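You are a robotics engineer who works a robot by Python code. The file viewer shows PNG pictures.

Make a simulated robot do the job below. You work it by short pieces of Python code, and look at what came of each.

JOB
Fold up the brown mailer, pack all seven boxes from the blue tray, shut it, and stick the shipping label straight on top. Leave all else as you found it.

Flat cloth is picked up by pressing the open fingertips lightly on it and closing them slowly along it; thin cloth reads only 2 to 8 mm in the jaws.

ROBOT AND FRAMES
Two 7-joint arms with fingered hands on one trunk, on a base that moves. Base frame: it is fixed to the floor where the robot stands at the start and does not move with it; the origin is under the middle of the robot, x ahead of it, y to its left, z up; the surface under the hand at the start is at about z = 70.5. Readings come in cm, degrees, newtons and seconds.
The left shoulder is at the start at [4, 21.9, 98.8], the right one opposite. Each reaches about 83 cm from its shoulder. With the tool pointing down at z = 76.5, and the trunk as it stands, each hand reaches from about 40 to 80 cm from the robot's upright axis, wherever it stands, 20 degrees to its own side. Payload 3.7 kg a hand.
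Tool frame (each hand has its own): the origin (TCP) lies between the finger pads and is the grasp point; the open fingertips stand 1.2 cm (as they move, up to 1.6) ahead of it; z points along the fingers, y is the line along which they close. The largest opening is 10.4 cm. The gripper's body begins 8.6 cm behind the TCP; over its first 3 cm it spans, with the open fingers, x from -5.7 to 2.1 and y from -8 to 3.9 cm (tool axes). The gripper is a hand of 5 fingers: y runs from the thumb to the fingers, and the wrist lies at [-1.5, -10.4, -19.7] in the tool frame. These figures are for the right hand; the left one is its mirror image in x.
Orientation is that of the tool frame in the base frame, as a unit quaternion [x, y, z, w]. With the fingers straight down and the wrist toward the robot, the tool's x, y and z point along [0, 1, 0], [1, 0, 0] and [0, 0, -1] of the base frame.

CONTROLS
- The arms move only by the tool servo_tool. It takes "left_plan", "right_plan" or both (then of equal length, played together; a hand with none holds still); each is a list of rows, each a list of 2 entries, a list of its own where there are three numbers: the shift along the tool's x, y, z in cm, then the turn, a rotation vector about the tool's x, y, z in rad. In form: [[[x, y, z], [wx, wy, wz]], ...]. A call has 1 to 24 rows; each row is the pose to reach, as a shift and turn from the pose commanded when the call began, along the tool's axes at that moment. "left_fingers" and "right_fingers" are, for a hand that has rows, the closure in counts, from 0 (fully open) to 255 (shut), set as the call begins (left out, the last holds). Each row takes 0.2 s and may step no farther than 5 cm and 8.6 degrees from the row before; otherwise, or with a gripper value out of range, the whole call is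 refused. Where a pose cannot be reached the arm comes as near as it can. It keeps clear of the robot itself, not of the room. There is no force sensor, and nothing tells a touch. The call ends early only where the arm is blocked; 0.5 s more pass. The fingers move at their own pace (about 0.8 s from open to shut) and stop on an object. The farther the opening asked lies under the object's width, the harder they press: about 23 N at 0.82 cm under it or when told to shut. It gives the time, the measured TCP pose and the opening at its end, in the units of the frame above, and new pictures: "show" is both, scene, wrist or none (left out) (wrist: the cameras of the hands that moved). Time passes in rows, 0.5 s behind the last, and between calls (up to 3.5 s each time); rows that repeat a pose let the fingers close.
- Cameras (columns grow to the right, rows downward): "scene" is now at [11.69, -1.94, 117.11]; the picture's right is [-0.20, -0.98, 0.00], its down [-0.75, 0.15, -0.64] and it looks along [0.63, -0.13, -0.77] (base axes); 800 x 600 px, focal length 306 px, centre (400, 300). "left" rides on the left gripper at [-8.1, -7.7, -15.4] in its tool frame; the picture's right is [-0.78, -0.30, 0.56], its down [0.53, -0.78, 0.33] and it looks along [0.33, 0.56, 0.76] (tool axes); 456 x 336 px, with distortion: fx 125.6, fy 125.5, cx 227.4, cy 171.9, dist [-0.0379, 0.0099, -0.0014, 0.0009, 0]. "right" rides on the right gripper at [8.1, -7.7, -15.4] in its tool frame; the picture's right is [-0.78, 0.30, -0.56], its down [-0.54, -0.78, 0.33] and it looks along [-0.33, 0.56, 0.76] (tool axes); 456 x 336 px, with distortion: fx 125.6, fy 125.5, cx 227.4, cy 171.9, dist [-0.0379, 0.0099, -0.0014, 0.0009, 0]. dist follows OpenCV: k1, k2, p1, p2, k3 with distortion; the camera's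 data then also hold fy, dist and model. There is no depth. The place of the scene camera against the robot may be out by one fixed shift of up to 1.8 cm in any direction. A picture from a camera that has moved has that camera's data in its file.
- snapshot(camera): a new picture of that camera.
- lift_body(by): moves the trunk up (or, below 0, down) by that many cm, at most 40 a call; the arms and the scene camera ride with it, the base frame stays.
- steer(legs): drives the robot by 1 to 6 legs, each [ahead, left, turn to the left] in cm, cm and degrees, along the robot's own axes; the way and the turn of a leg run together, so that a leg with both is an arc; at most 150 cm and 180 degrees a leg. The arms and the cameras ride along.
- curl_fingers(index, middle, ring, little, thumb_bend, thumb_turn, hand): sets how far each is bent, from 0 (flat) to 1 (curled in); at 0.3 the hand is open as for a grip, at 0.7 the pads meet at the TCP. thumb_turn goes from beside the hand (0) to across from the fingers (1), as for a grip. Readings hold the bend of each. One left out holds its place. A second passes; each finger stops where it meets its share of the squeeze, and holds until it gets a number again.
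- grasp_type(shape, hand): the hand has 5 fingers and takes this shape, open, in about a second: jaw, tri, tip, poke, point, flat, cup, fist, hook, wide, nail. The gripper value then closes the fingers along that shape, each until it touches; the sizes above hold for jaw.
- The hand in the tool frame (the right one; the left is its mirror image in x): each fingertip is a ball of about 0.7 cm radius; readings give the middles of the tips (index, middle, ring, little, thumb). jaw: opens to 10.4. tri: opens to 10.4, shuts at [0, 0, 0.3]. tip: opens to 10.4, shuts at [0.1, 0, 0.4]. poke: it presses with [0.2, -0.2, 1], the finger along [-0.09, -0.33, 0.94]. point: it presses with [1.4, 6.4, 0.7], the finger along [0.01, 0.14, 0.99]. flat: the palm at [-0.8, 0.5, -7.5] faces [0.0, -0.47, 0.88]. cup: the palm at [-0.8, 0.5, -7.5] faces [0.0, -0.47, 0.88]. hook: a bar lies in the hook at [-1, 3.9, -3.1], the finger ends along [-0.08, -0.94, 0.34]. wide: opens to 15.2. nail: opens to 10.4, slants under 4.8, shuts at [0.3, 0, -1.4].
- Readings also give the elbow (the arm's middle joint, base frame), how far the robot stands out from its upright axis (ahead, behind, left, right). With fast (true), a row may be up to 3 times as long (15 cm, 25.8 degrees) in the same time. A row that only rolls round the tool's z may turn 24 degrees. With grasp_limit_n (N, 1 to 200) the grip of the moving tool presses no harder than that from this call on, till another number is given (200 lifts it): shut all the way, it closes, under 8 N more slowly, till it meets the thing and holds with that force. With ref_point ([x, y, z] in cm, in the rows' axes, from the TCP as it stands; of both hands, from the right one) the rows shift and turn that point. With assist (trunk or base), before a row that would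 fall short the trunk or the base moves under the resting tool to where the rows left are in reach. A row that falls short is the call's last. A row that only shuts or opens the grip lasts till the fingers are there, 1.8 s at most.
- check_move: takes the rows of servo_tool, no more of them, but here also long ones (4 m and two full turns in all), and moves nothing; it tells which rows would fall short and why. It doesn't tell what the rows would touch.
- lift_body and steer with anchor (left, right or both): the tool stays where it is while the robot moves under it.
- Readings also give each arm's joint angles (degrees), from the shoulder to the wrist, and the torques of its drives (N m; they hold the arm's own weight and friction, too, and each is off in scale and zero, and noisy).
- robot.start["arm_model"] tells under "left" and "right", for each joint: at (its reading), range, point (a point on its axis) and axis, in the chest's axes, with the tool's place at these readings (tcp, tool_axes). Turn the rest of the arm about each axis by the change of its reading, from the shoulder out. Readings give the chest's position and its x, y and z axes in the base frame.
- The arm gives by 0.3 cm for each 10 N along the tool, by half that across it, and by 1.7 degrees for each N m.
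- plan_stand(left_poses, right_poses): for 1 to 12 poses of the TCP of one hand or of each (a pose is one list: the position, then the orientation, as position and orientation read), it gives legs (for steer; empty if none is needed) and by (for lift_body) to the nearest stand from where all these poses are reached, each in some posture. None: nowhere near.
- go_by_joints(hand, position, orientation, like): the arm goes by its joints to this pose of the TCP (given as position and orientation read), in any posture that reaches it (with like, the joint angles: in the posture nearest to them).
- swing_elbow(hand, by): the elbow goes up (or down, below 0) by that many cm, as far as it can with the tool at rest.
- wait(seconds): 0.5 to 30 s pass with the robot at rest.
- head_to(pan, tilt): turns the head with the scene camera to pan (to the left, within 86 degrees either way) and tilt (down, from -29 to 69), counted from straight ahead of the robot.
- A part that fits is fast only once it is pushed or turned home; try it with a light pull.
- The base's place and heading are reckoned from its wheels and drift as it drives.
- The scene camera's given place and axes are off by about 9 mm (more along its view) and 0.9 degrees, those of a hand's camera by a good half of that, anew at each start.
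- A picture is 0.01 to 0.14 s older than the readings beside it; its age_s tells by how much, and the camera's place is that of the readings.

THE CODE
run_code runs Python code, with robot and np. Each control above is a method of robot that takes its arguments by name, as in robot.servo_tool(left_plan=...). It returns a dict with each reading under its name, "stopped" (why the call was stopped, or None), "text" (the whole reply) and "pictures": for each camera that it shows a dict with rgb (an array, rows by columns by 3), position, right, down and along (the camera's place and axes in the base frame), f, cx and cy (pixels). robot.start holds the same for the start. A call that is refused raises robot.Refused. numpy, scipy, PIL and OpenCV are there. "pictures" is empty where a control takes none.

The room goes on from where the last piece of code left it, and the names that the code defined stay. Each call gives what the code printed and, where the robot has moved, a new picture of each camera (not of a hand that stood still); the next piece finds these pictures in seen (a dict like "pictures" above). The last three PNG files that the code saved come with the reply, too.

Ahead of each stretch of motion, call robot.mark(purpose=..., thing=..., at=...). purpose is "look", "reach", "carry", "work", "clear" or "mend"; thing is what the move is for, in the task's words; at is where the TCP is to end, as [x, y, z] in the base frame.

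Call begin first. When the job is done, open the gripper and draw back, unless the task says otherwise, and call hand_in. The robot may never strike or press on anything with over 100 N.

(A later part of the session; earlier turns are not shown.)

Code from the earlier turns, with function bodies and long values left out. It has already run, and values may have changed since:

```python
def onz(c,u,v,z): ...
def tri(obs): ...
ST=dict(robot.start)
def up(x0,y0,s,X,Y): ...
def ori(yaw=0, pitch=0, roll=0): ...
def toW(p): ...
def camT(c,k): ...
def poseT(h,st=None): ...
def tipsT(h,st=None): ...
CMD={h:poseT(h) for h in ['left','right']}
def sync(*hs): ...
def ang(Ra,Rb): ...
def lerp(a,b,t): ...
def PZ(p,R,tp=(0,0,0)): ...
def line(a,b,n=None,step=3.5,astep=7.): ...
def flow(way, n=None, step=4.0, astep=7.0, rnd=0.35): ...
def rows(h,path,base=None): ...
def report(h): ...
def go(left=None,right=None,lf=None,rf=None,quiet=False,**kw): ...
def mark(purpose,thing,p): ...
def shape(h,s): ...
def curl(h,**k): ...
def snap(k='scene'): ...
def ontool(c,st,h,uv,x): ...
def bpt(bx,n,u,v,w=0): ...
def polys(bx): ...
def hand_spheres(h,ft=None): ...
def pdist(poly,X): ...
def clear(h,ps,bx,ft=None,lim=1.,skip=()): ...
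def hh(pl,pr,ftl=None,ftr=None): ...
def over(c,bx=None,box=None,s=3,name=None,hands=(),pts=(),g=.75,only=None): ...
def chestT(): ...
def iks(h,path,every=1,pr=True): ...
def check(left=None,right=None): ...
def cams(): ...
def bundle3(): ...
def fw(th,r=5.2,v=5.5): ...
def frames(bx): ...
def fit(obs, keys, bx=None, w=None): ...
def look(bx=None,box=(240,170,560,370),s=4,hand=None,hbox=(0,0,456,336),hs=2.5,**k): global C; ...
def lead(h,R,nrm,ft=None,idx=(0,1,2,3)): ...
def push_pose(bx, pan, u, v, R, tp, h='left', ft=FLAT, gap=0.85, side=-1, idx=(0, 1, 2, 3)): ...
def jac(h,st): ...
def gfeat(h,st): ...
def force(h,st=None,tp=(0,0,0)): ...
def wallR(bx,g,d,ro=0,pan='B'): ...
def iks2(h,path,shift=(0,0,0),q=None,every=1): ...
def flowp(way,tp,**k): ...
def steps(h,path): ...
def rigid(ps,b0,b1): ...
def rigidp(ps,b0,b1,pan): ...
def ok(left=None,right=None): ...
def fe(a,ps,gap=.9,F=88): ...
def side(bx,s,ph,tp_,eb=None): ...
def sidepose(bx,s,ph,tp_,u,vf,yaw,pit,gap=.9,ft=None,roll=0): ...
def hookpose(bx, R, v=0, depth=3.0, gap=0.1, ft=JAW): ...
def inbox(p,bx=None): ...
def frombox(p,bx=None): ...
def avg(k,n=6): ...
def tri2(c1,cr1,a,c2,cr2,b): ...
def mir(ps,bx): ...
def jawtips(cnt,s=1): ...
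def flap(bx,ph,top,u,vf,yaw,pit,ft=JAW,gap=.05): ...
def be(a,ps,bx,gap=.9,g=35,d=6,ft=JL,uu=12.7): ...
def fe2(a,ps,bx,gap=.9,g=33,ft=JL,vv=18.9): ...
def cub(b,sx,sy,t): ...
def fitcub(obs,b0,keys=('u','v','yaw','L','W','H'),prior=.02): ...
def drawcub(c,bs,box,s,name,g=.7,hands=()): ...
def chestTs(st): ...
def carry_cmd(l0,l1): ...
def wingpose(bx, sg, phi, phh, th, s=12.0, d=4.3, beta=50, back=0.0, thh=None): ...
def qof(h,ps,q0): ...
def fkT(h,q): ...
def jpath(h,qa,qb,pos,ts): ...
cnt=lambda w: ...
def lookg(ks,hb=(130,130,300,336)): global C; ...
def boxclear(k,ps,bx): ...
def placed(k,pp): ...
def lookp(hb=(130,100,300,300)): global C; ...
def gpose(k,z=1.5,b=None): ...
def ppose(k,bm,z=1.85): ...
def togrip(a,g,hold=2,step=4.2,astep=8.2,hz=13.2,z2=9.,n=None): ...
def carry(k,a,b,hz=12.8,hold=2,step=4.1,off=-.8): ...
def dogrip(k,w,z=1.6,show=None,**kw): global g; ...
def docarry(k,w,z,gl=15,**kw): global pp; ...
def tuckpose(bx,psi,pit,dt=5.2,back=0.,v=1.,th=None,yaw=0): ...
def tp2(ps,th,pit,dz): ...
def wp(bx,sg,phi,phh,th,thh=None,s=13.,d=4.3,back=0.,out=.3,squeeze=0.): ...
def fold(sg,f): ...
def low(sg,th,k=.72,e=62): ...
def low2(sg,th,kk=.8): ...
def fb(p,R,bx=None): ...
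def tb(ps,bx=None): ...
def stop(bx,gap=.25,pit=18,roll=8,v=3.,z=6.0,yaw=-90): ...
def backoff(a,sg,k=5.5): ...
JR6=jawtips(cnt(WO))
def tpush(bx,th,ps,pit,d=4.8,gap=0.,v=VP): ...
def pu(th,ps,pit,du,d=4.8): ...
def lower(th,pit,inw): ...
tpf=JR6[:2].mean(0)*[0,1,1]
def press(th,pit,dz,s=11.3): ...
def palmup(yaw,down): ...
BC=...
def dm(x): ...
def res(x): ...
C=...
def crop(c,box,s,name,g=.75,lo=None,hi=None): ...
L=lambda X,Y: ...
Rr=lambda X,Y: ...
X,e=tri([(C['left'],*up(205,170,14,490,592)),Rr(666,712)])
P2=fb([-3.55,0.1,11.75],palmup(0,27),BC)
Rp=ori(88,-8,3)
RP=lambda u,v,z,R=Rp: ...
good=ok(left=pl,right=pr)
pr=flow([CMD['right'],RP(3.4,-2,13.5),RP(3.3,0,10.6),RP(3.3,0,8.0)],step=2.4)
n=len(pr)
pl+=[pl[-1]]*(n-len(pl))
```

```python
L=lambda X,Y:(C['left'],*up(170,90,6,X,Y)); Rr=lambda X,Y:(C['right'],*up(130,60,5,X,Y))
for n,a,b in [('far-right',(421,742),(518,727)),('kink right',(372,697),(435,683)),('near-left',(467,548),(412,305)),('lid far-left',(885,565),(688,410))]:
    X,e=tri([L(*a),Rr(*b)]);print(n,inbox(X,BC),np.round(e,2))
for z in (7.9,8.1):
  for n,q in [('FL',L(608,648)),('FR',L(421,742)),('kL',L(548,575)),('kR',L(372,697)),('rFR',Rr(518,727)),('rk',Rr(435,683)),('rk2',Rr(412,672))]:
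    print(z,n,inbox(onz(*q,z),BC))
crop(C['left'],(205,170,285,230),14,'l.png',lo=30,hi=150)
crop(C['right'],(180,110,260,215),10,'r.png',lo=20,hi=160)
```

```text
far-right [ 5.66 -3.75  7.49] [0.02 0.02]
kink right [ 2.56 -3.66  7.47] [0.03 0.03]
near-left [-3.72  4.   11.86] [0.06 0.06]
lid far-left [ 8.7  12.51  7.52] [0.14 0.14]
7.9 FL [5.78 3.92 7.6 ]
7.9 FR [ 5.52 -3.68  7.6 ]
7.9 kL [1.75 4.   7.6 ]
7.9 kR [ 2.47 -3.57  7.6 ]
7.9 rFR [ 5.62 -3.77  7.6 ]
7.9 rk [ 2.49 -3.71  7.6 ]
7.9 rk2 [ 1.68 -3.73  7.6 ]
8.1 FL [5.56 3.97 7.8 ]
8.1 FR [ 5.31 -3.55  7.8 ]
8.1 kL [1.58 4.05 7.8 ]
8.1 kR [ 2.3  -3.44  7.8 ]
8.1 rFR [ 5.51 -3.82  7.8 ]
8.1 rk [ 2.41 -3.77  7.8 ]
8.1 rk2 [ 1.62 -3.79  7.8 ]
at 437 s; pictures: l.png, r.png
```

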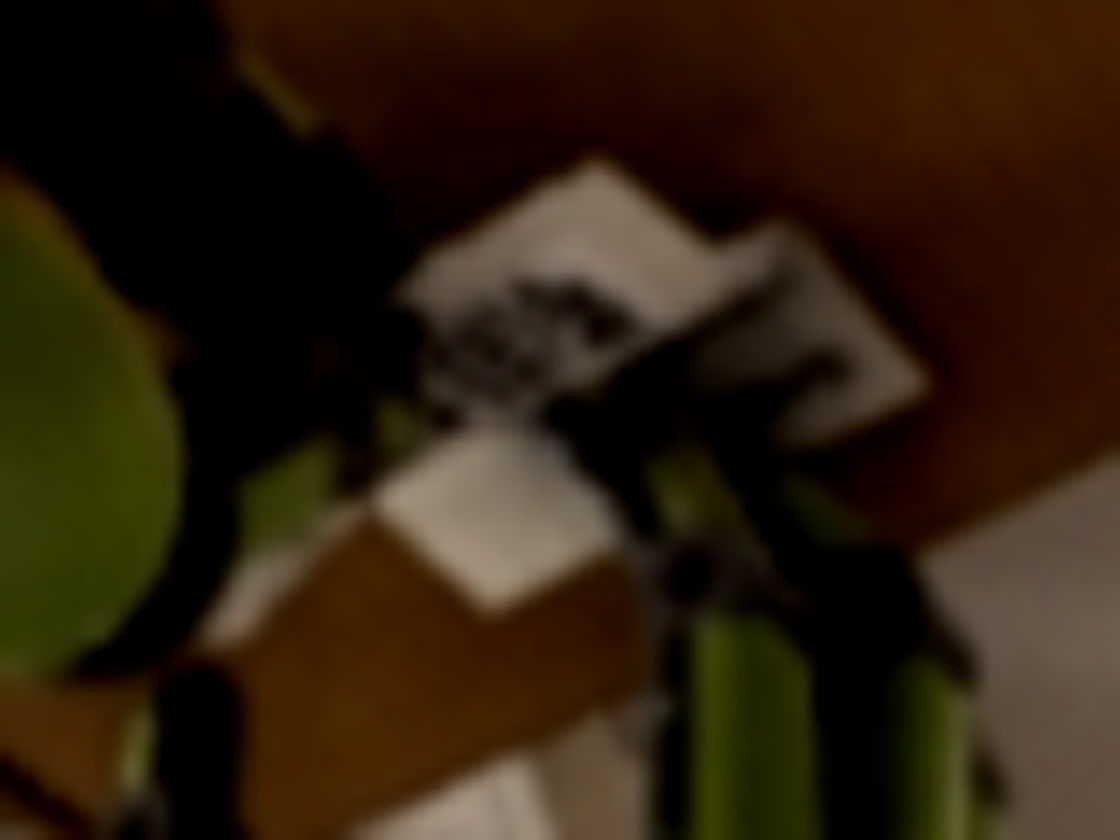

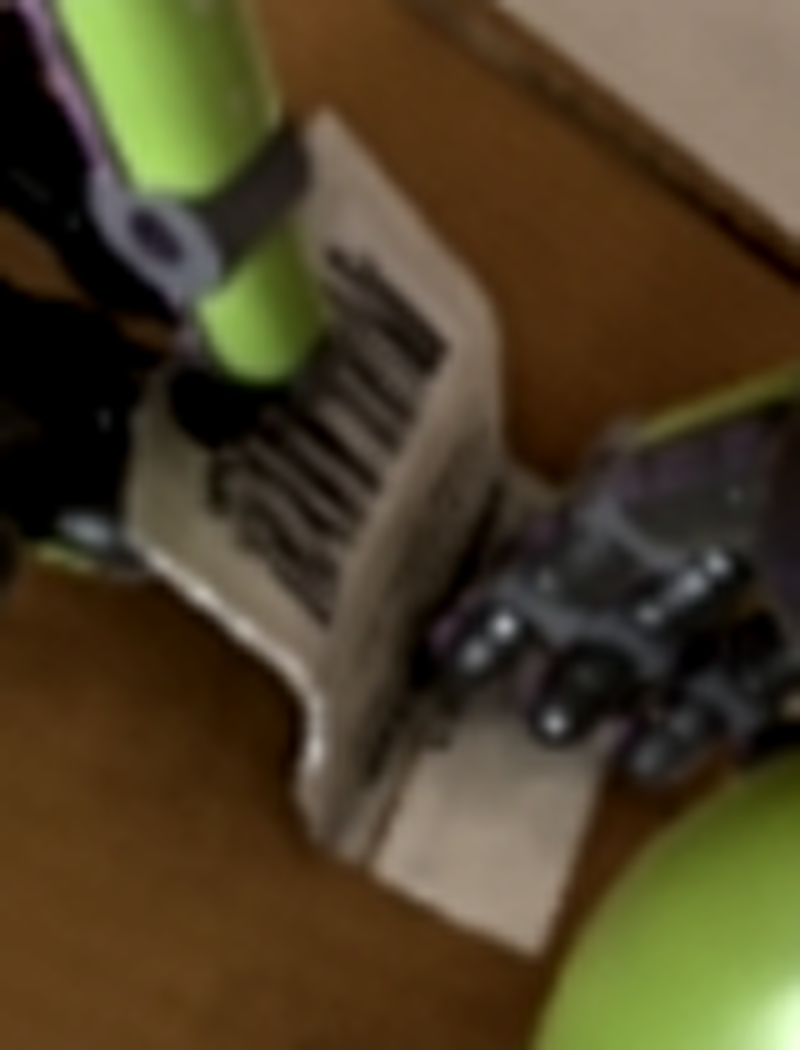

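```python
W1=fb([-6.0,0.1,11.6],palmup(0,31),BC);W2=fb([-9.3,0.4,11.2],palmup(0,38),BC)
pl=flow([CMD['left'],W1,W2],step=1.3)
print(steps('left',pl));iks('left',pl,every=2)
for p in pl: print(inbox(p[0],BC).round(1),clear('left',p,BC,jawtips(205,-1)),hh(p,CMD['right'],jawtips(205,-1),JR6))
print(ok(left=pl))
```

```text
(np.float64(1.16), np.float64(2.41), 6)
0 e0.0 m9(j2) [  86.  -14. -103.   99.   62.  -90.  -63.] elbow [-4.  1. 37.]
2 e0.0 m8(j2) [  87.  -15. -103.  101.   67.  -88.  -61.] elbow [-4.  1. 37.]
4 e0.0 m8(j2) [  87.  -15. -102.  102.   71.  -87.  -61.] elbow [-4.  1. 37.]
5 e0.0 m8(j2) [  88.  -15. -102.  102.   72.  -87.  -60.] elbow [-4.  1. 37.]
[-4.4  0.1 11.7] ['F/midP 0.7'] (np.float64(4.4), 'th', 'idxP')
[-5.5  0.1 11.6] ['F/mid 1.0'] (np.float64(5.5), 'th', 'idxP')
[-6.7  0.2 11.5] [] (np.float64(6.6), 'th', 'idxP')
[-7.8  0.3 11.4] [] (np.float64(7.7), 'th', 'idxP')
[-8.8  0.4 11.3] [] (np.float64(8.4), 'wrist', 'cam')
[-9.3  0.4 11.2] [] (np.float64(8.6), 'wrist', 'cam')
True
at 437 s; pictures: scene
```

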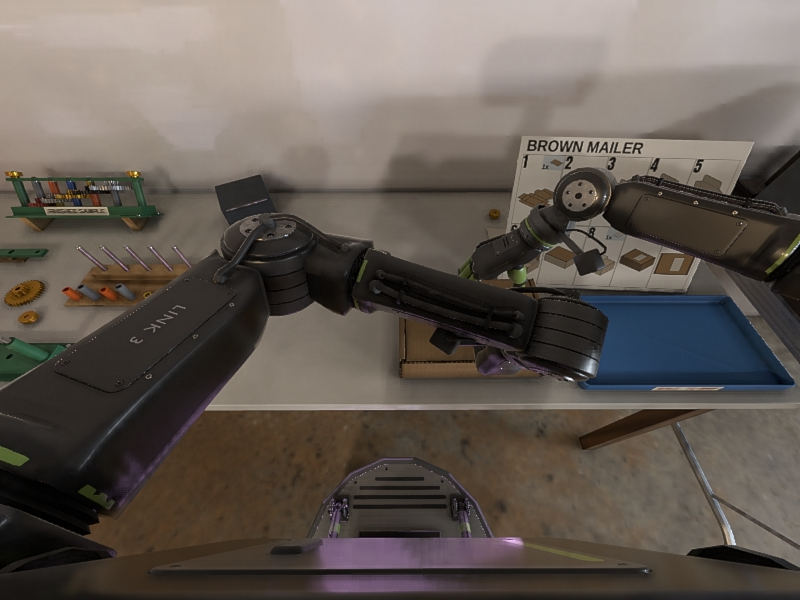

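```python
pl=[lerp(CMD['left'],pl[0],.3)]+pl
mark('clear','shipping label',pl[-1][0])
go(left=pl,lf=205);report('right')
for k in ['left','right']: C[k]=avg(k,8)
over(C['left'],BC,(170,90,330,230),6,'l.png',hands=('left',),only=('lid',))
over(C['right'],BC,(130,60,310,260),5,'r.png',hands=('left','right'),only=('lid',))
```

```text
left T [ -6.95 -23.69  11.59] err [0.05 0.07 0.09] rot err [0.12 0.13 0.03] w 2.12 q [  71.  -13.  -91.  102.   59. -103.  -68.] tau [11.54, -4.39, 6.5, 2.6, -0.27, -0.07, 0.09]
right T [  5.35 -27.66   9.32] err [-0.17  0.04  0.14] rot err [0.69 0.1  0.01] w 6.07 q [ 78.  50. -89.  98. 105. -63. -46.] tau [10.88, 1.6, 5.31, 0.09, -0.1, 0.4, -0.22]
at 439 s; pictures: scene, left, l.png, r.png
```

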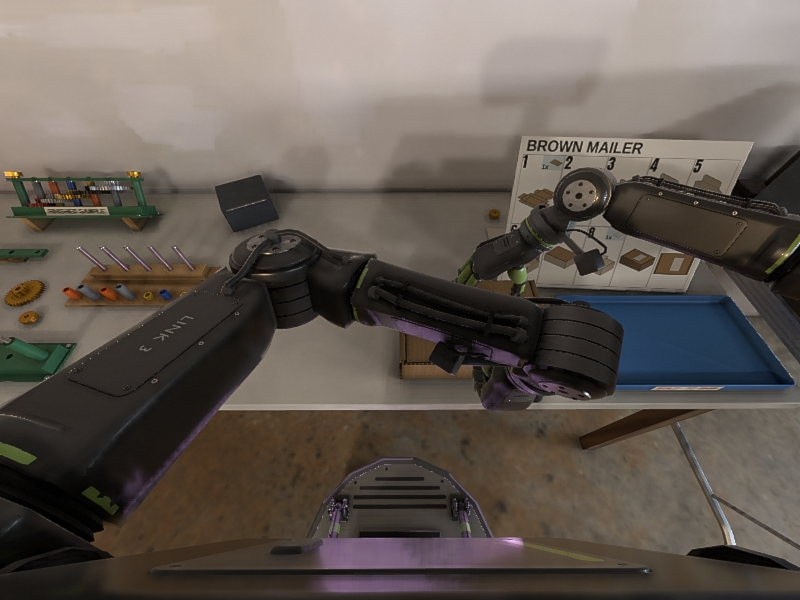

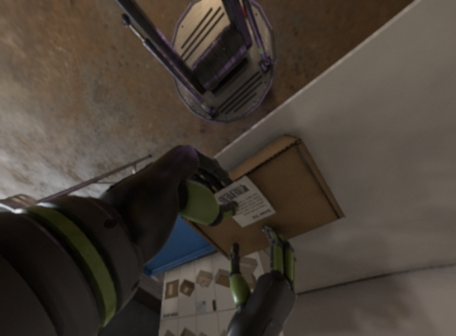

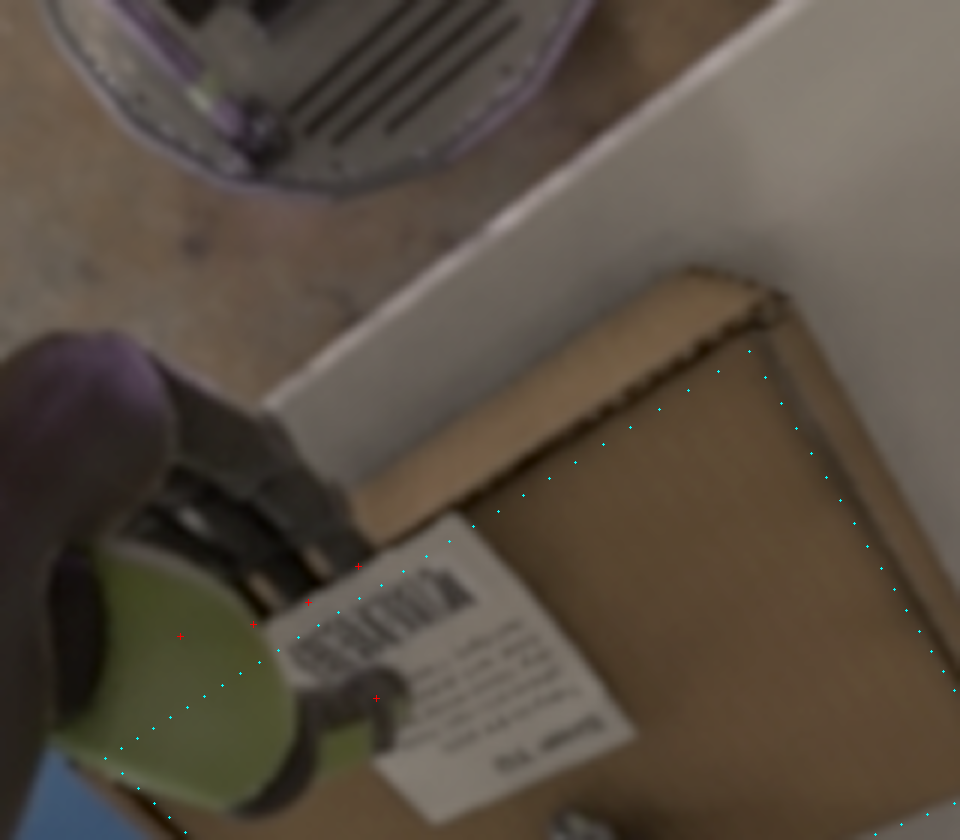

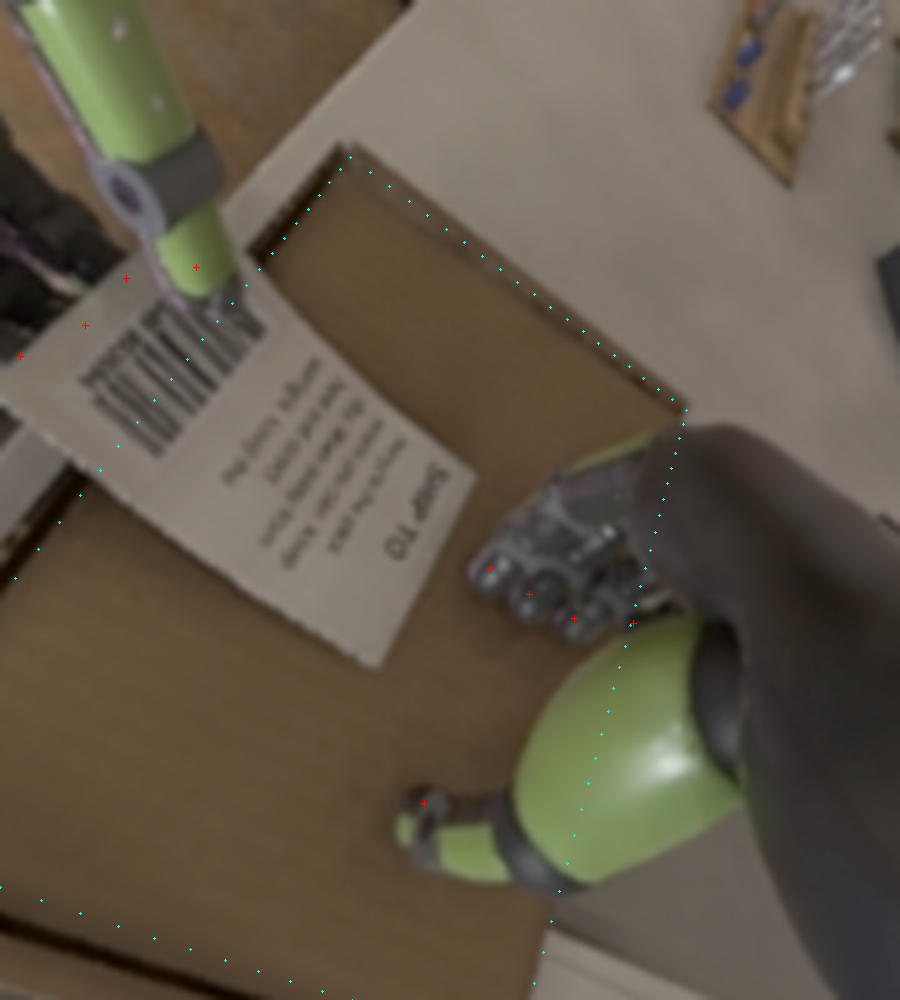

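```python
L=lambda X,Y:(C['left'],*up(170,90,6,X,Y)); Rr=lambda X,Y:(C['right'],*up(130,60,5,X,Y))
for n,a,b in [('far-left',(637,734),(477,477)),('far-right',(433,824),(376,670)),('bar far-left',(476,603),(267,330)),('bar far-right',(309,678),(157,458)),('box near-left',(790,298),(347,143))]:
    X,e=tri([L(*a),Rr(*b)]);print(n,inbox(X,BC),np.round(e,2))
print('L tips',inbox(tipsT('left'),BC));print('R tips',inbox(tipsT('right'),BC))
crop(C['right'],(100,70,240,210),7,'r.png',lo=10,hi=170)
crop(C['left'],(195,160,295,240),11,'l.png',lo=20,hi=160)
print(ST['text'][:1500] if 'text' in ST else '')
```

```text
far-left [1.24 3.58 7.08] [0.02 0.02]
far-right [ 0.72 -4.24  7.33] [0.02 0.02]
bar far-left [-6.78  2.75  8.78] [0. 0.]
bar far-right [-7.29 -2.59  8.96] [0.31 0.31]
box near-left [-8.72 13.56  6.89] [0.14 0.14]
L tips [[ -9.97   1.14   9.65]
 [ -9.91  -0.64   9.71]
 [-10.33  -2.27   9.93]
 [-11.43  -3.81  10.53]
 [ -7.97   0.48  12.55]]
R tips [[ 2.52  0.11  8.17]
 [ 4.19  0.1   8.04]
 [ 5.9   0.05  8.37]
 [ 7.39  0.4   9.52]
 [ 2.84 -7.25  9.17]]
time: 438.9
left_position: [40.94, -39.07, 82.29]
left_orientation: [0.677, -0.592, 0.287, -0.33]
left_gripper_width: 2.12
left_shape: jaw
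left_bend: [0.62, 0.62, 0.62, 0.62, 0.61, 1.0]
left_fingertips: [[-0.67, 1.73, 0.45], [1.11, 1.65, 0.46], [2.74, 1.73, -0.01], [4.28, 1.93, -1.25], [-0.01, -1.78, 0.23]]
left_joint angles: [71.3, -12.9, -91.0, 102.5, 59.0, -103.0, -67.5]
left_joint torques: [11.54, -4.39, 6.5, 2.6, -0.27, -0.07, 0.09]
left_elbow: [38.68, -13.28, 100.04]
right_position: [53.65, -41.4, 80.02]
right_orientation: [-0.048, 0.996, -0.065, -0.024]
right_gripper_width: 6.07
right_shape: jaw
right_bend: [0.47, 0.47, 0.47, 0.47, 0.46, 1.0]
right_fingertips: [[0.61, 3.71, 0.41], [-1.06, 3.77, 0.45], [-2.75, 3.74, 0.03], [-4.16, 3.99, -1.24], [0.04, -3.7, 0.33]]
right_joint angles: [78.1, 50.2, -89.4, 97.7, 104.6, -62.7, -46.2]
right_joint torques: [10.88, 1.6, 5.31, 0.09, -0.1, 0.4, -0.22]
right_elbow: [38.65, -71.46, 105.16]
left joints allow a turn about the tool's z of: [30.0, -180.0]
trunk travel left (down, up): [-33.5, 13.6]
robot x, y, heading: [7.82, -30.16, 7.5]
stands out: [51.6, 38.2, 28.2, 51.9]
chest position: [8.0, -30.46, 109.65]
chest axes: [[0.9918, 0.1277, -0.001], [-0.1277, 0.9918, 0.0019], [0.0012, -0.0017, 1.0]]
head pan, tilt: [0.1, 55.0]
at 439 s; pictures: r.png, l.png
```

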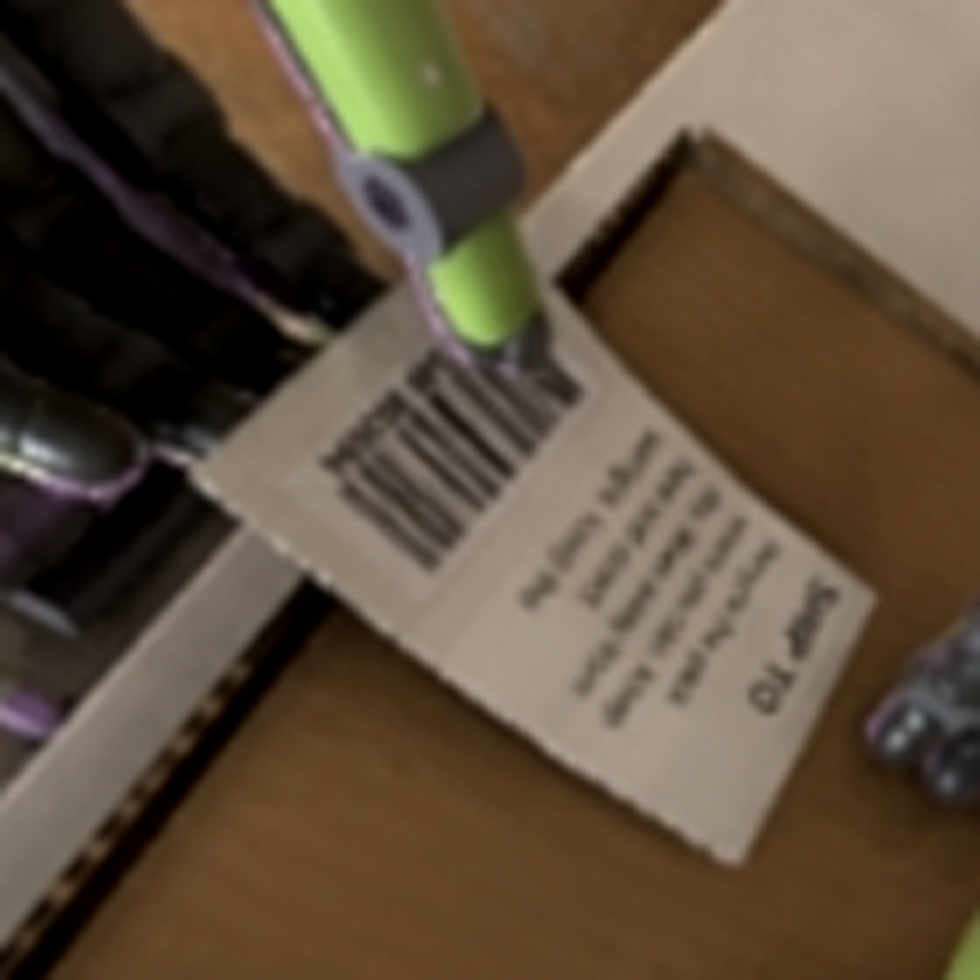

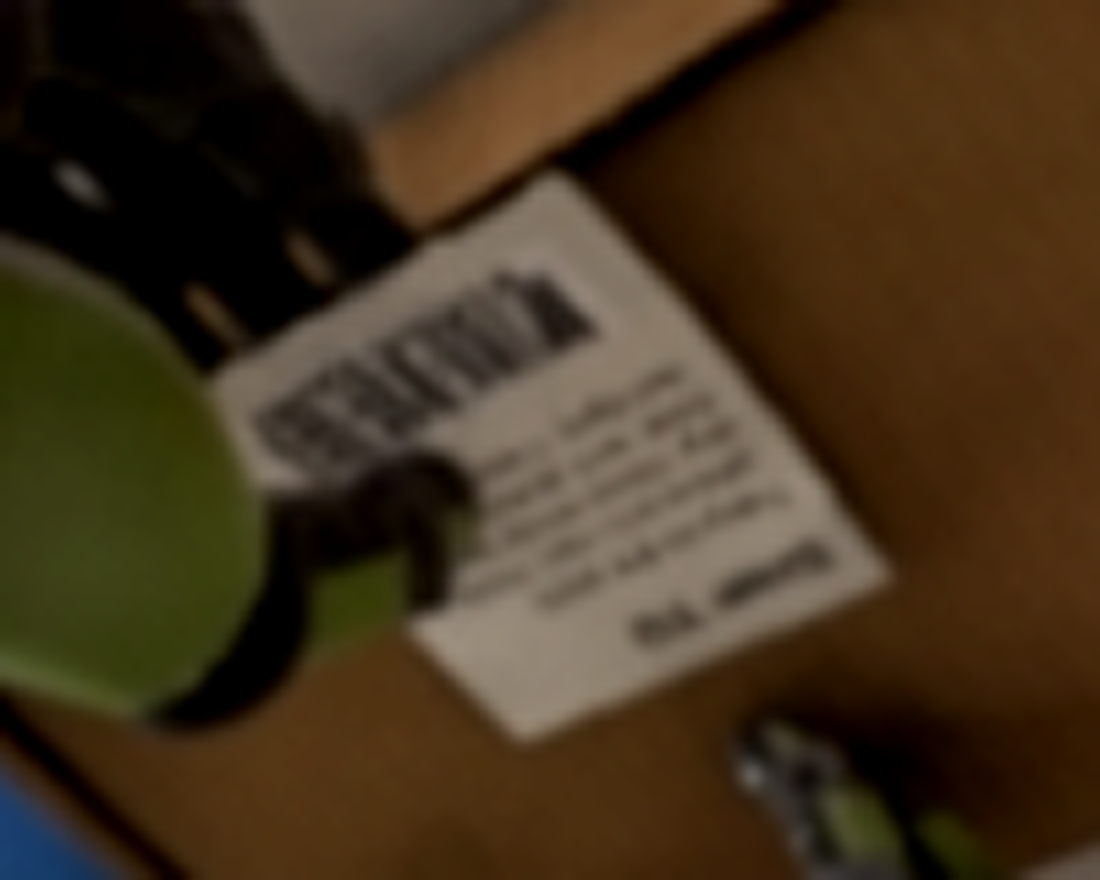

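```python
c0=CMD['left']
A1=fb([-8.6,0.4,12.6],palmup(1,30),BC);A2=fb([-3.9,0.0,13.2],palmup(3.5,22),BC)
pl=[c0,c0,c0]+flow([c0,A1,A2],step=1.6,astep=4)
pr=flow([CMD['right'],RP(3.6,-1,12),RP(3.8,-8,13.5)],step=2.6)
n=len(pl);pr+=[pr[-1]]*(n-len(pr))
print(steps('left',pl),steps('right',pr),min(hh(a,b,jawtips(255,-1),JR6)[0] for a,b in zip(pl,pr)))
iks('left',pl,every=4)
if ok(left=pl,right=pr):
    mark('mend','shipping label',A2[0])
    go(left=pl,right=pr,lf=255)
    for k in ['left','right']: C[k]=avg(k,8)
    over(C['left'],BC,(170,90,330,230),6,'l.png',hands=('left',),only=('lid',))
    over(C['right'],BC,(130,40,310,240),5,'r.png',hands=('left','right'),only=('lid',))
```

```text
(np.float64(1.53), np.float64(3.83), 9) (np.float64(2.18), np.float64(0.0), 9) 7.5
0 e0.0 m8(j2) [  88.  -15. -102.  102.   72.  -87.  -60.] elbow [-4.  1. 37.]
4 e0.0 m6(j2) [  90.  -17. -104.  104.   69.  -88.  -56.] elbow [-5. -0. 39.]
8 e0.0 m5(j2) [  90.  -18. -105.   99.   61.  -92.  -56.] elbow [-5. -0. 38.]
left T [ -1.57 -24.04  13.55] err [0.02 0.11 0.05] rot err [-0.04  0.01  0.04] w 0.01 q [  76.  -15.  -96.   99.   49. -104.  -65.] tau [13.28, -2.9, 6.91, 2.22, -0.46, -0.12, -0.03]
right T [  5.97 -35.68  14.75] err [-0.07  0.02  0.07] rot err [ 0.24  0.25 -0.1 ] w 6.05 q [ 83.  59. -86.  95. 112. -73. -55.] tau [11.68, 1.55, 6.73, 0.5, 0.62, 0.25, -0.18]
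at 441 s; pictures: scene, right, left, l.png, r.png
```

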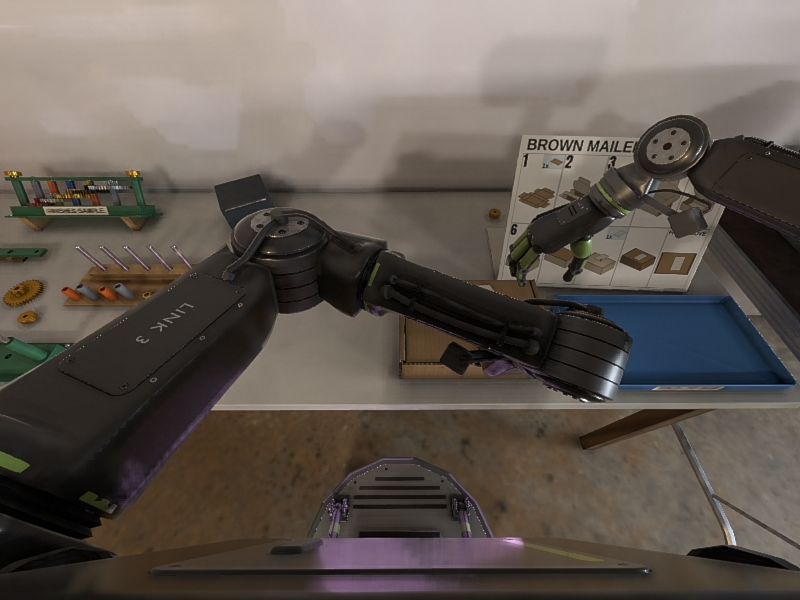

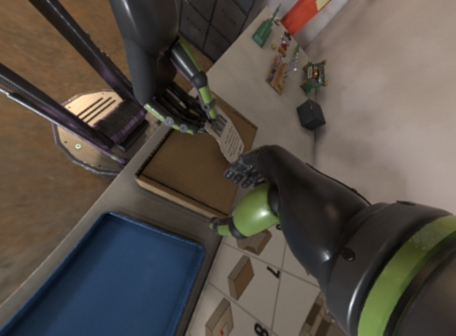

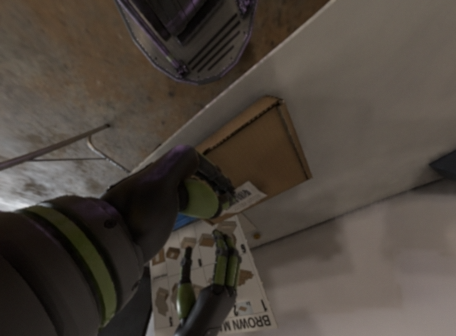

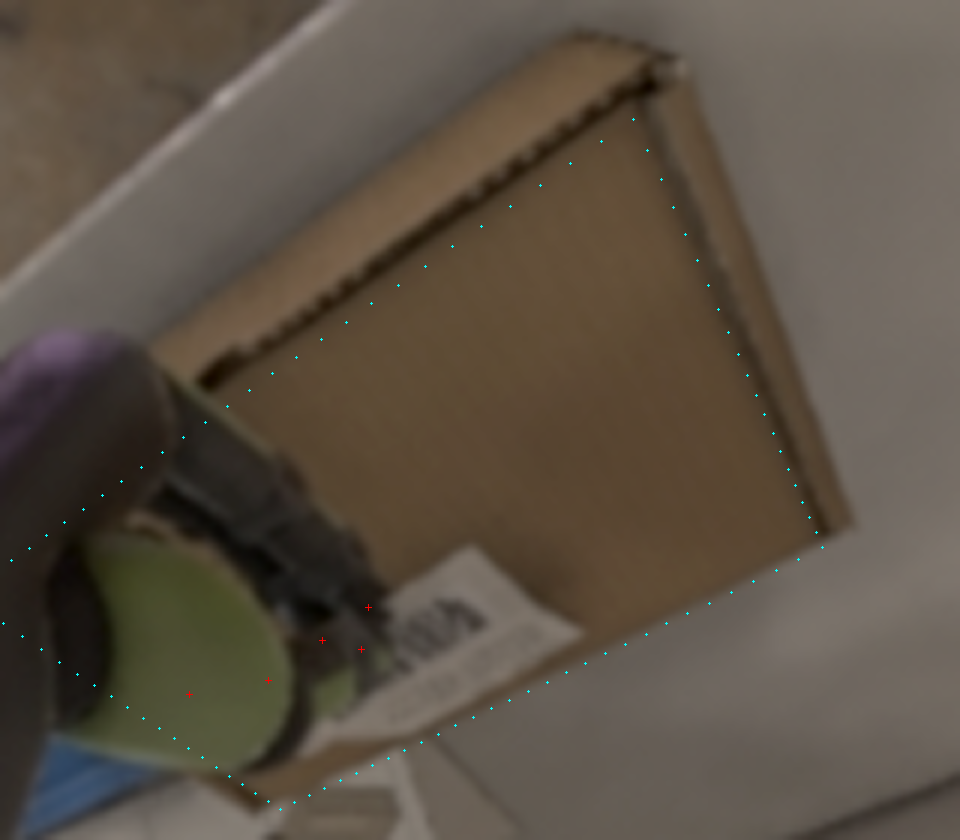

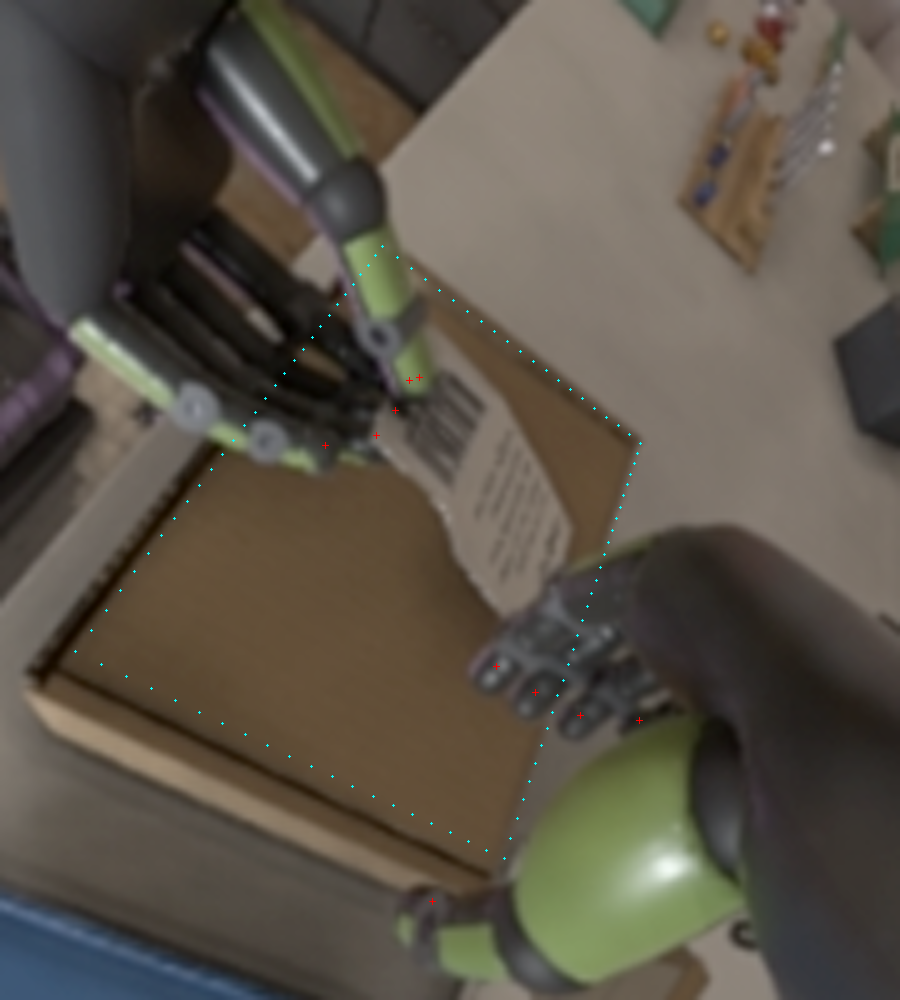

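```python
L=lambda X,Y:(C['left'],*up(170,90,6,X,Y)); Rr=lambda X,Y:(C['right'],*up(130,40,5,X,Y))
for n,a,b in [('far-left',(585,632),(572,532)),('bar far-left',(488,620),(487,406)),('bar near-left',(464,598),(447,369)),('lid far-left',(826,535),(634,445)),('box far-left',(856,524),(643,437))]:
    X,e=tri([L(*a),Rr(*b)]);print(n,inbox(X,BC),np.round(e,2))
crop(C['right'],(195,95,265,175),13,'r.png',lo=10,hi=170)
crop(C['left'],(205,170,285,230),14,'l.png',lo=30,hi=150)
cs=avg('scene',6);crop(cs,(385,270,575,395),6,'s.png')
```

```text
far-left [6.49 3.67 8.01] [0.12 0.12]
bar far-left [-0.67  2.67 12.15] [0.02 0.02]
bar near-left [-2.57  2.7  12.63] [0.23 0.23]
lid far-left [ 8.56 12.44  7.27] [0.11 0.11]
box far-left [ 8.96 13.52  7.18] [0.06 0.06]
at 441 s; pictures: r.png, l.png, s.png
```

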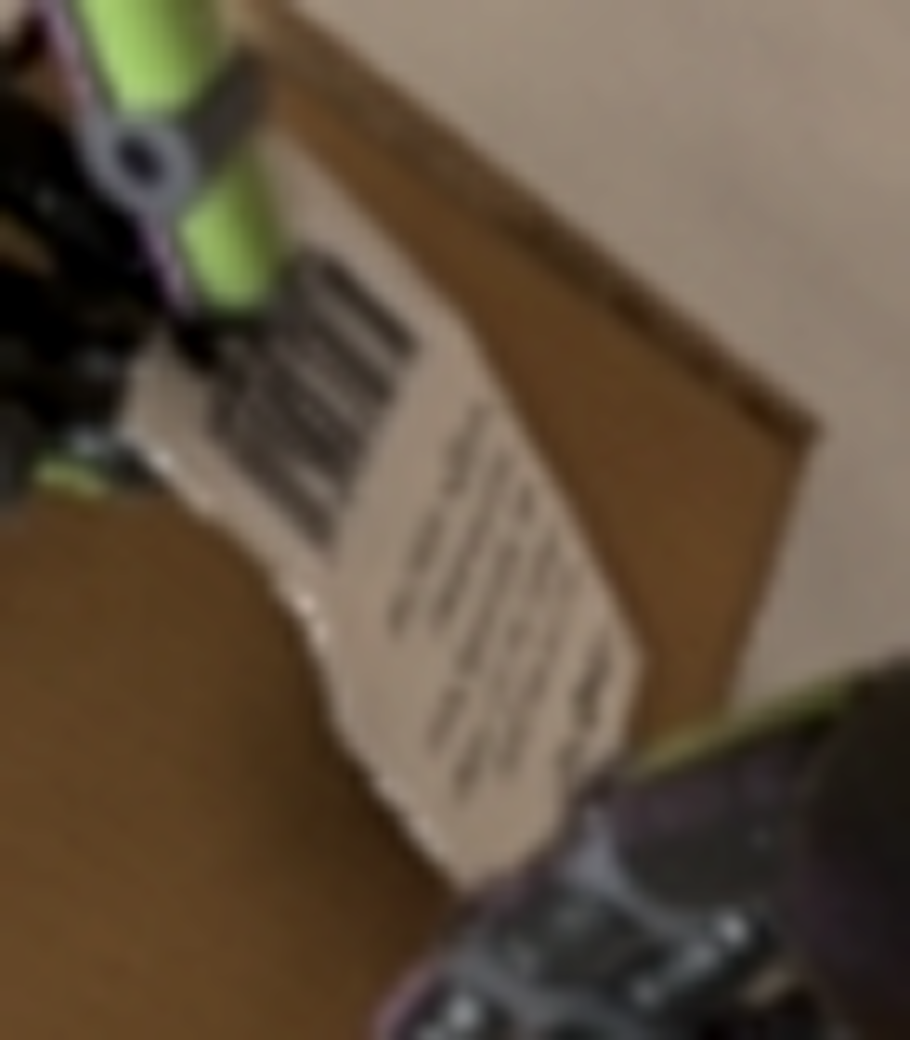

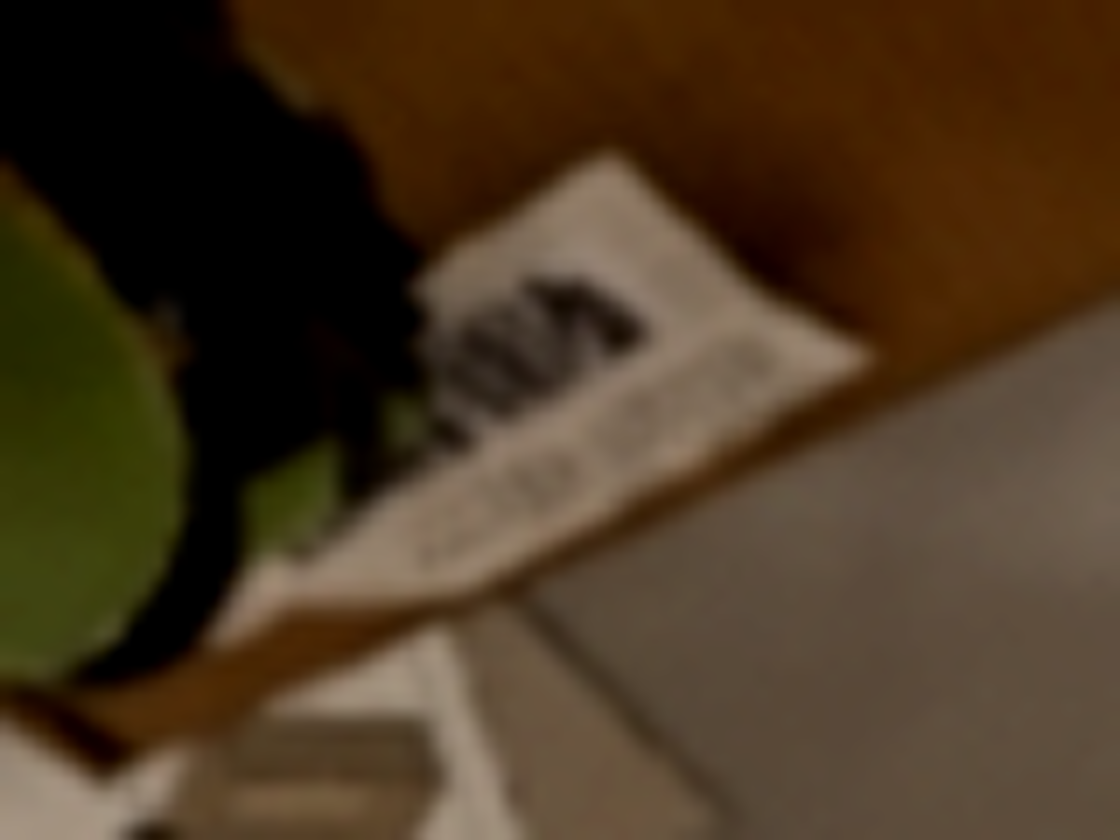

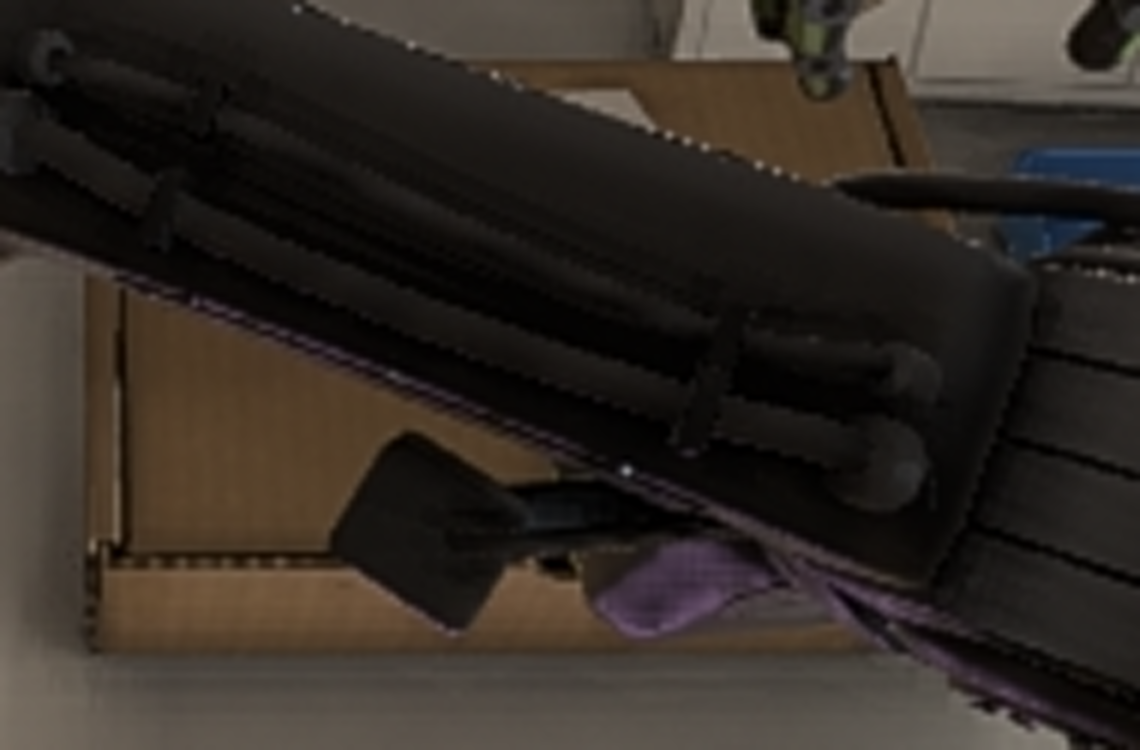

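```python
P2=fb([-3.9,0.05,11.2],palmup(3.5,27),BC)
pr=flow([CMD['right'],RP(3.5,-2,12.8),RP(3.5,0,10.2),RP(3.5,0,7.3)],step=2.0)
n=len(pr);pl=line(CMD['left'],P2,4);pl+=[pl[-1]]*(n-len(pl))
print([round(float(inbox(p[0]+p[1]@tpf,BC)[2]),1) for p in pr],min(hh(a,b,jawtips(255,-1),JR6)[0] for a,b in zip(pl,pr)))
mark('work','shipping label',pr[-1][0])
go(left=pl,right=pr)
for k in ['left','right']: C[k]=avg(k,8)
over(C['left'],BC,(170,90,330,230),6,'l.png',hands=('left',),only=('lid',))
over(C['right'],BC,(130,60,310,260),5,'r.png',hands=('left','right'),only=('lid',))
print(inbox(tipsT('right'),BC),ST['right_fingertips'])
```

```text
[13.3, 13.1, 12.7, 11.6, 9.9, 8.2, 7.3] 4.6
left T [ -1.56 -23.9   11.69] err [0.03 0.2  0.19] rot err [0.28 0.24 0.01] w 0.01 q [  74.  -14.  -96.   96.   51. -100.  -67.] tau [13.1, -4.06, 7.41, 3.08, -0.33, -0.06, 0.0]
right T [  5.71 -27.36   9.33] err [-0.    0.35  0.85] rot err [ 1.37 -0.07 -0.  ] w 5.86 q [ 77.  50. -89.  97. 105. -62. -47.] tau [7.06, 2.8, 2.11, -0.95, -0.99, -0.06, -0.34]
[[ 2.89  0.19  8.26]
 [ 4.64 -0.02  8.26]
 [ 6.27  0.36  8.43]
 [ 7.75  0.69  9.59]
 [ 3.21 -6.95  9.13]] [[0.6, 3.47, 0.4], [-1.15, 3.33, 0.33], [-2.75, 3.74, 0.03], [-4.16, 3.99, -1.24], [0.04, -3.7, 0.33]]
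at 443 s; pictures: scene, right, left, l.png, r.png
```

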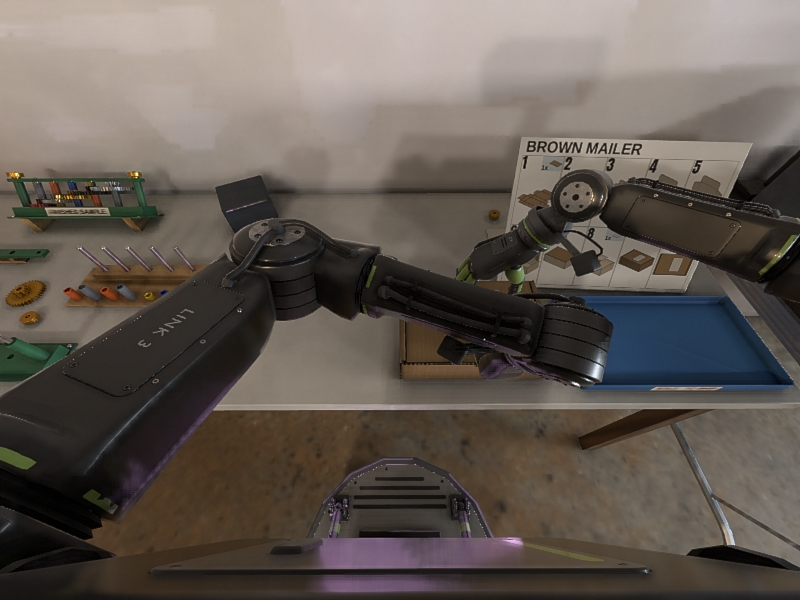

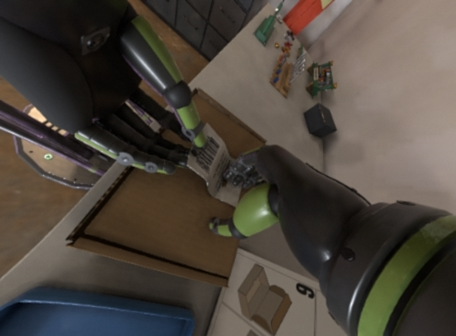

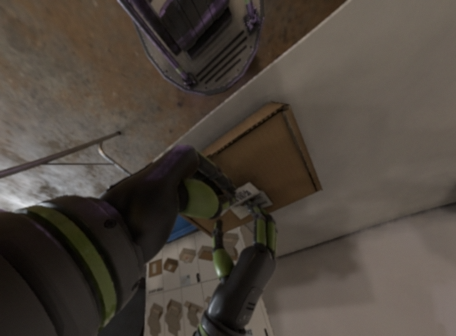

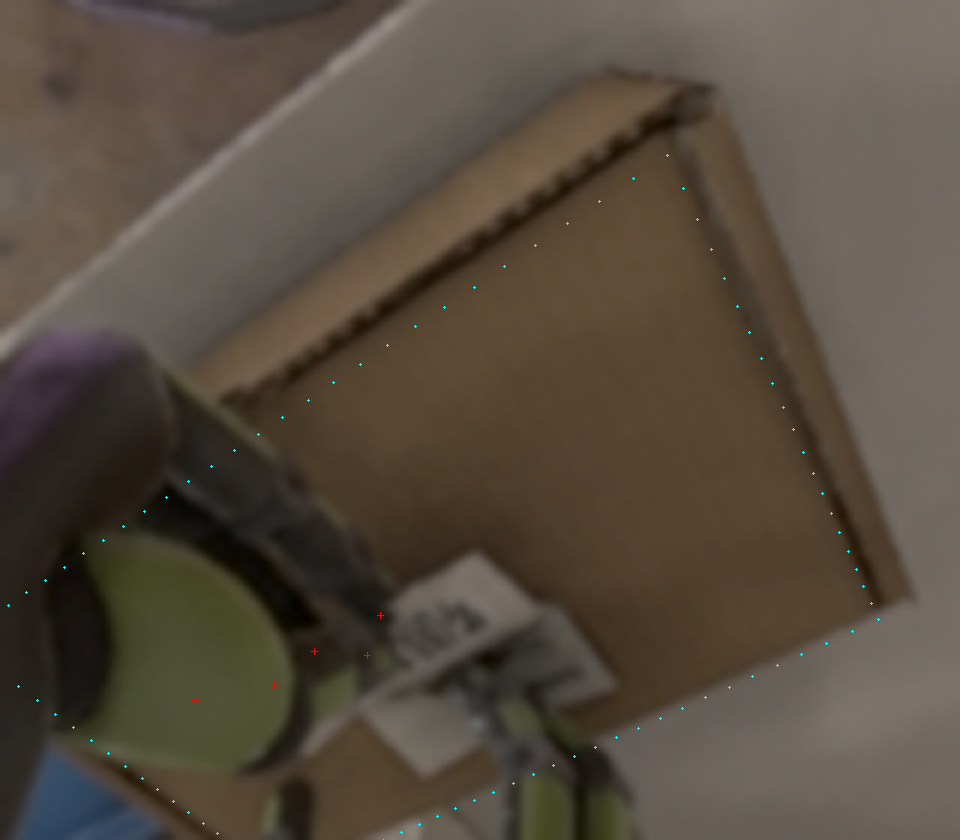

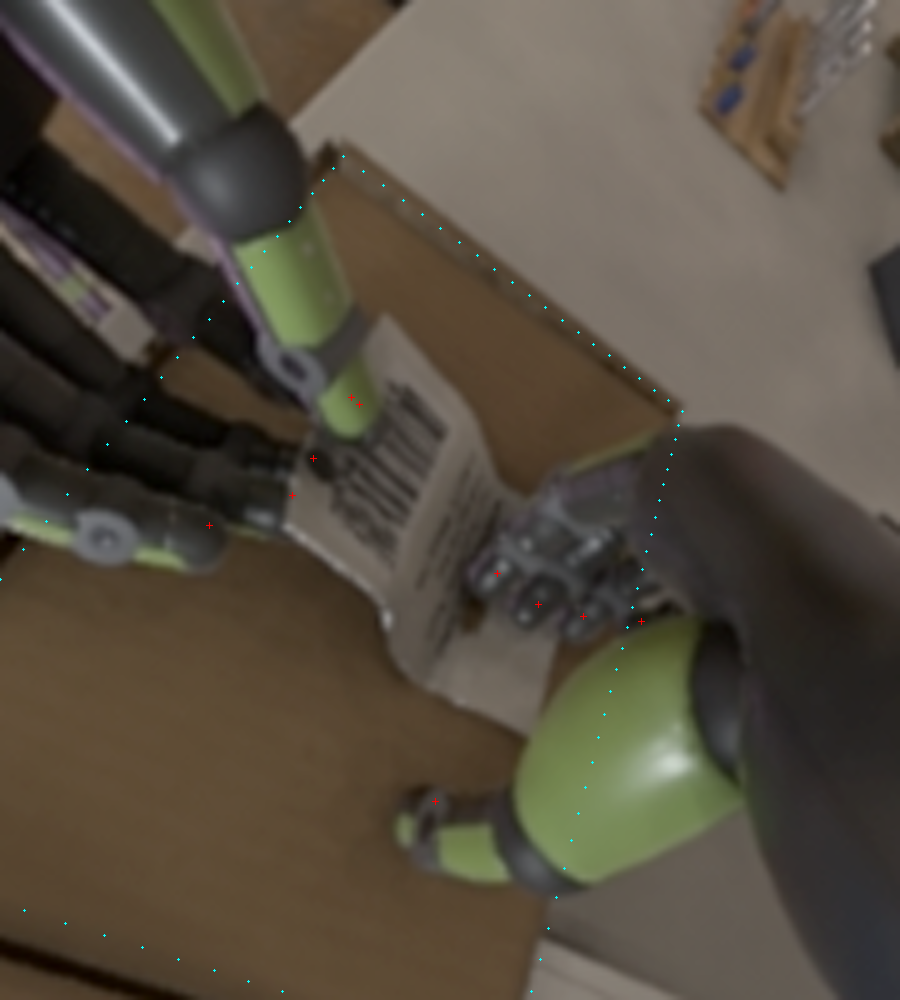

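```python
L=lambda X,Y:(C['left'],*up(170,90,6,X,Y)); Rr=lambda X,Y:(C['right'],*up(130,60,5,X,Y))
for n,a,b in [('far-right',(426,777),(531,740)),('near-left',(477,550),(384,315)),('lid far-left',(880,605),(682,410))]:
    X,e=tri([L(*a),Rr(*b)]);print(n,inbox(X,BC),np.round(e,2))
for z in (7.7,):
  for n,q in [('FL',L(618,686)),('FR',L(426,777)),('kL',L(556,606)),('kR',L(362,714)),('lidFL',L(880,605)),('lidNL',L(668,135)),('lid far mid',L(400,830)),('rFR',Rr(531,740)),('rk',Rr(425,686))]:
    print(z,n,inbox(onz(*q,z),BC))
crop(C['right'],(170,110,260,220),10,'r.png',lo=10,hi=150)
```

```text
far-right [ 6.46 -3.85  7.48] [0.13 0.13]
near-left [-3.98  3.96 10.91] [0.06 0.06]
lid far-left [ 8.68 12.5   7.39] [0.13 0.13]
7.7 FL [6.64 4.01 7.4 ]
7.7 FR [ 6.74 -3.88  7.4 ]
7.7 kL [2.09 3.97 7.4 ]
7.7 kR [ 2.45 -3.78  7.4 ]
7.7 lidFL [ 8.47 12.43  7.4 ]
7.7 lidNL [-8.58 12.32  7.4 ]
7.7 lid far mid [ 8.93 -6.53  7.4 ]
7.7 rFR [ 6.37 -3.9   7.4 ]
7.7 rk [ 2.39 -3.89  7.4 ]
at 443 s; pictures: r.png
```

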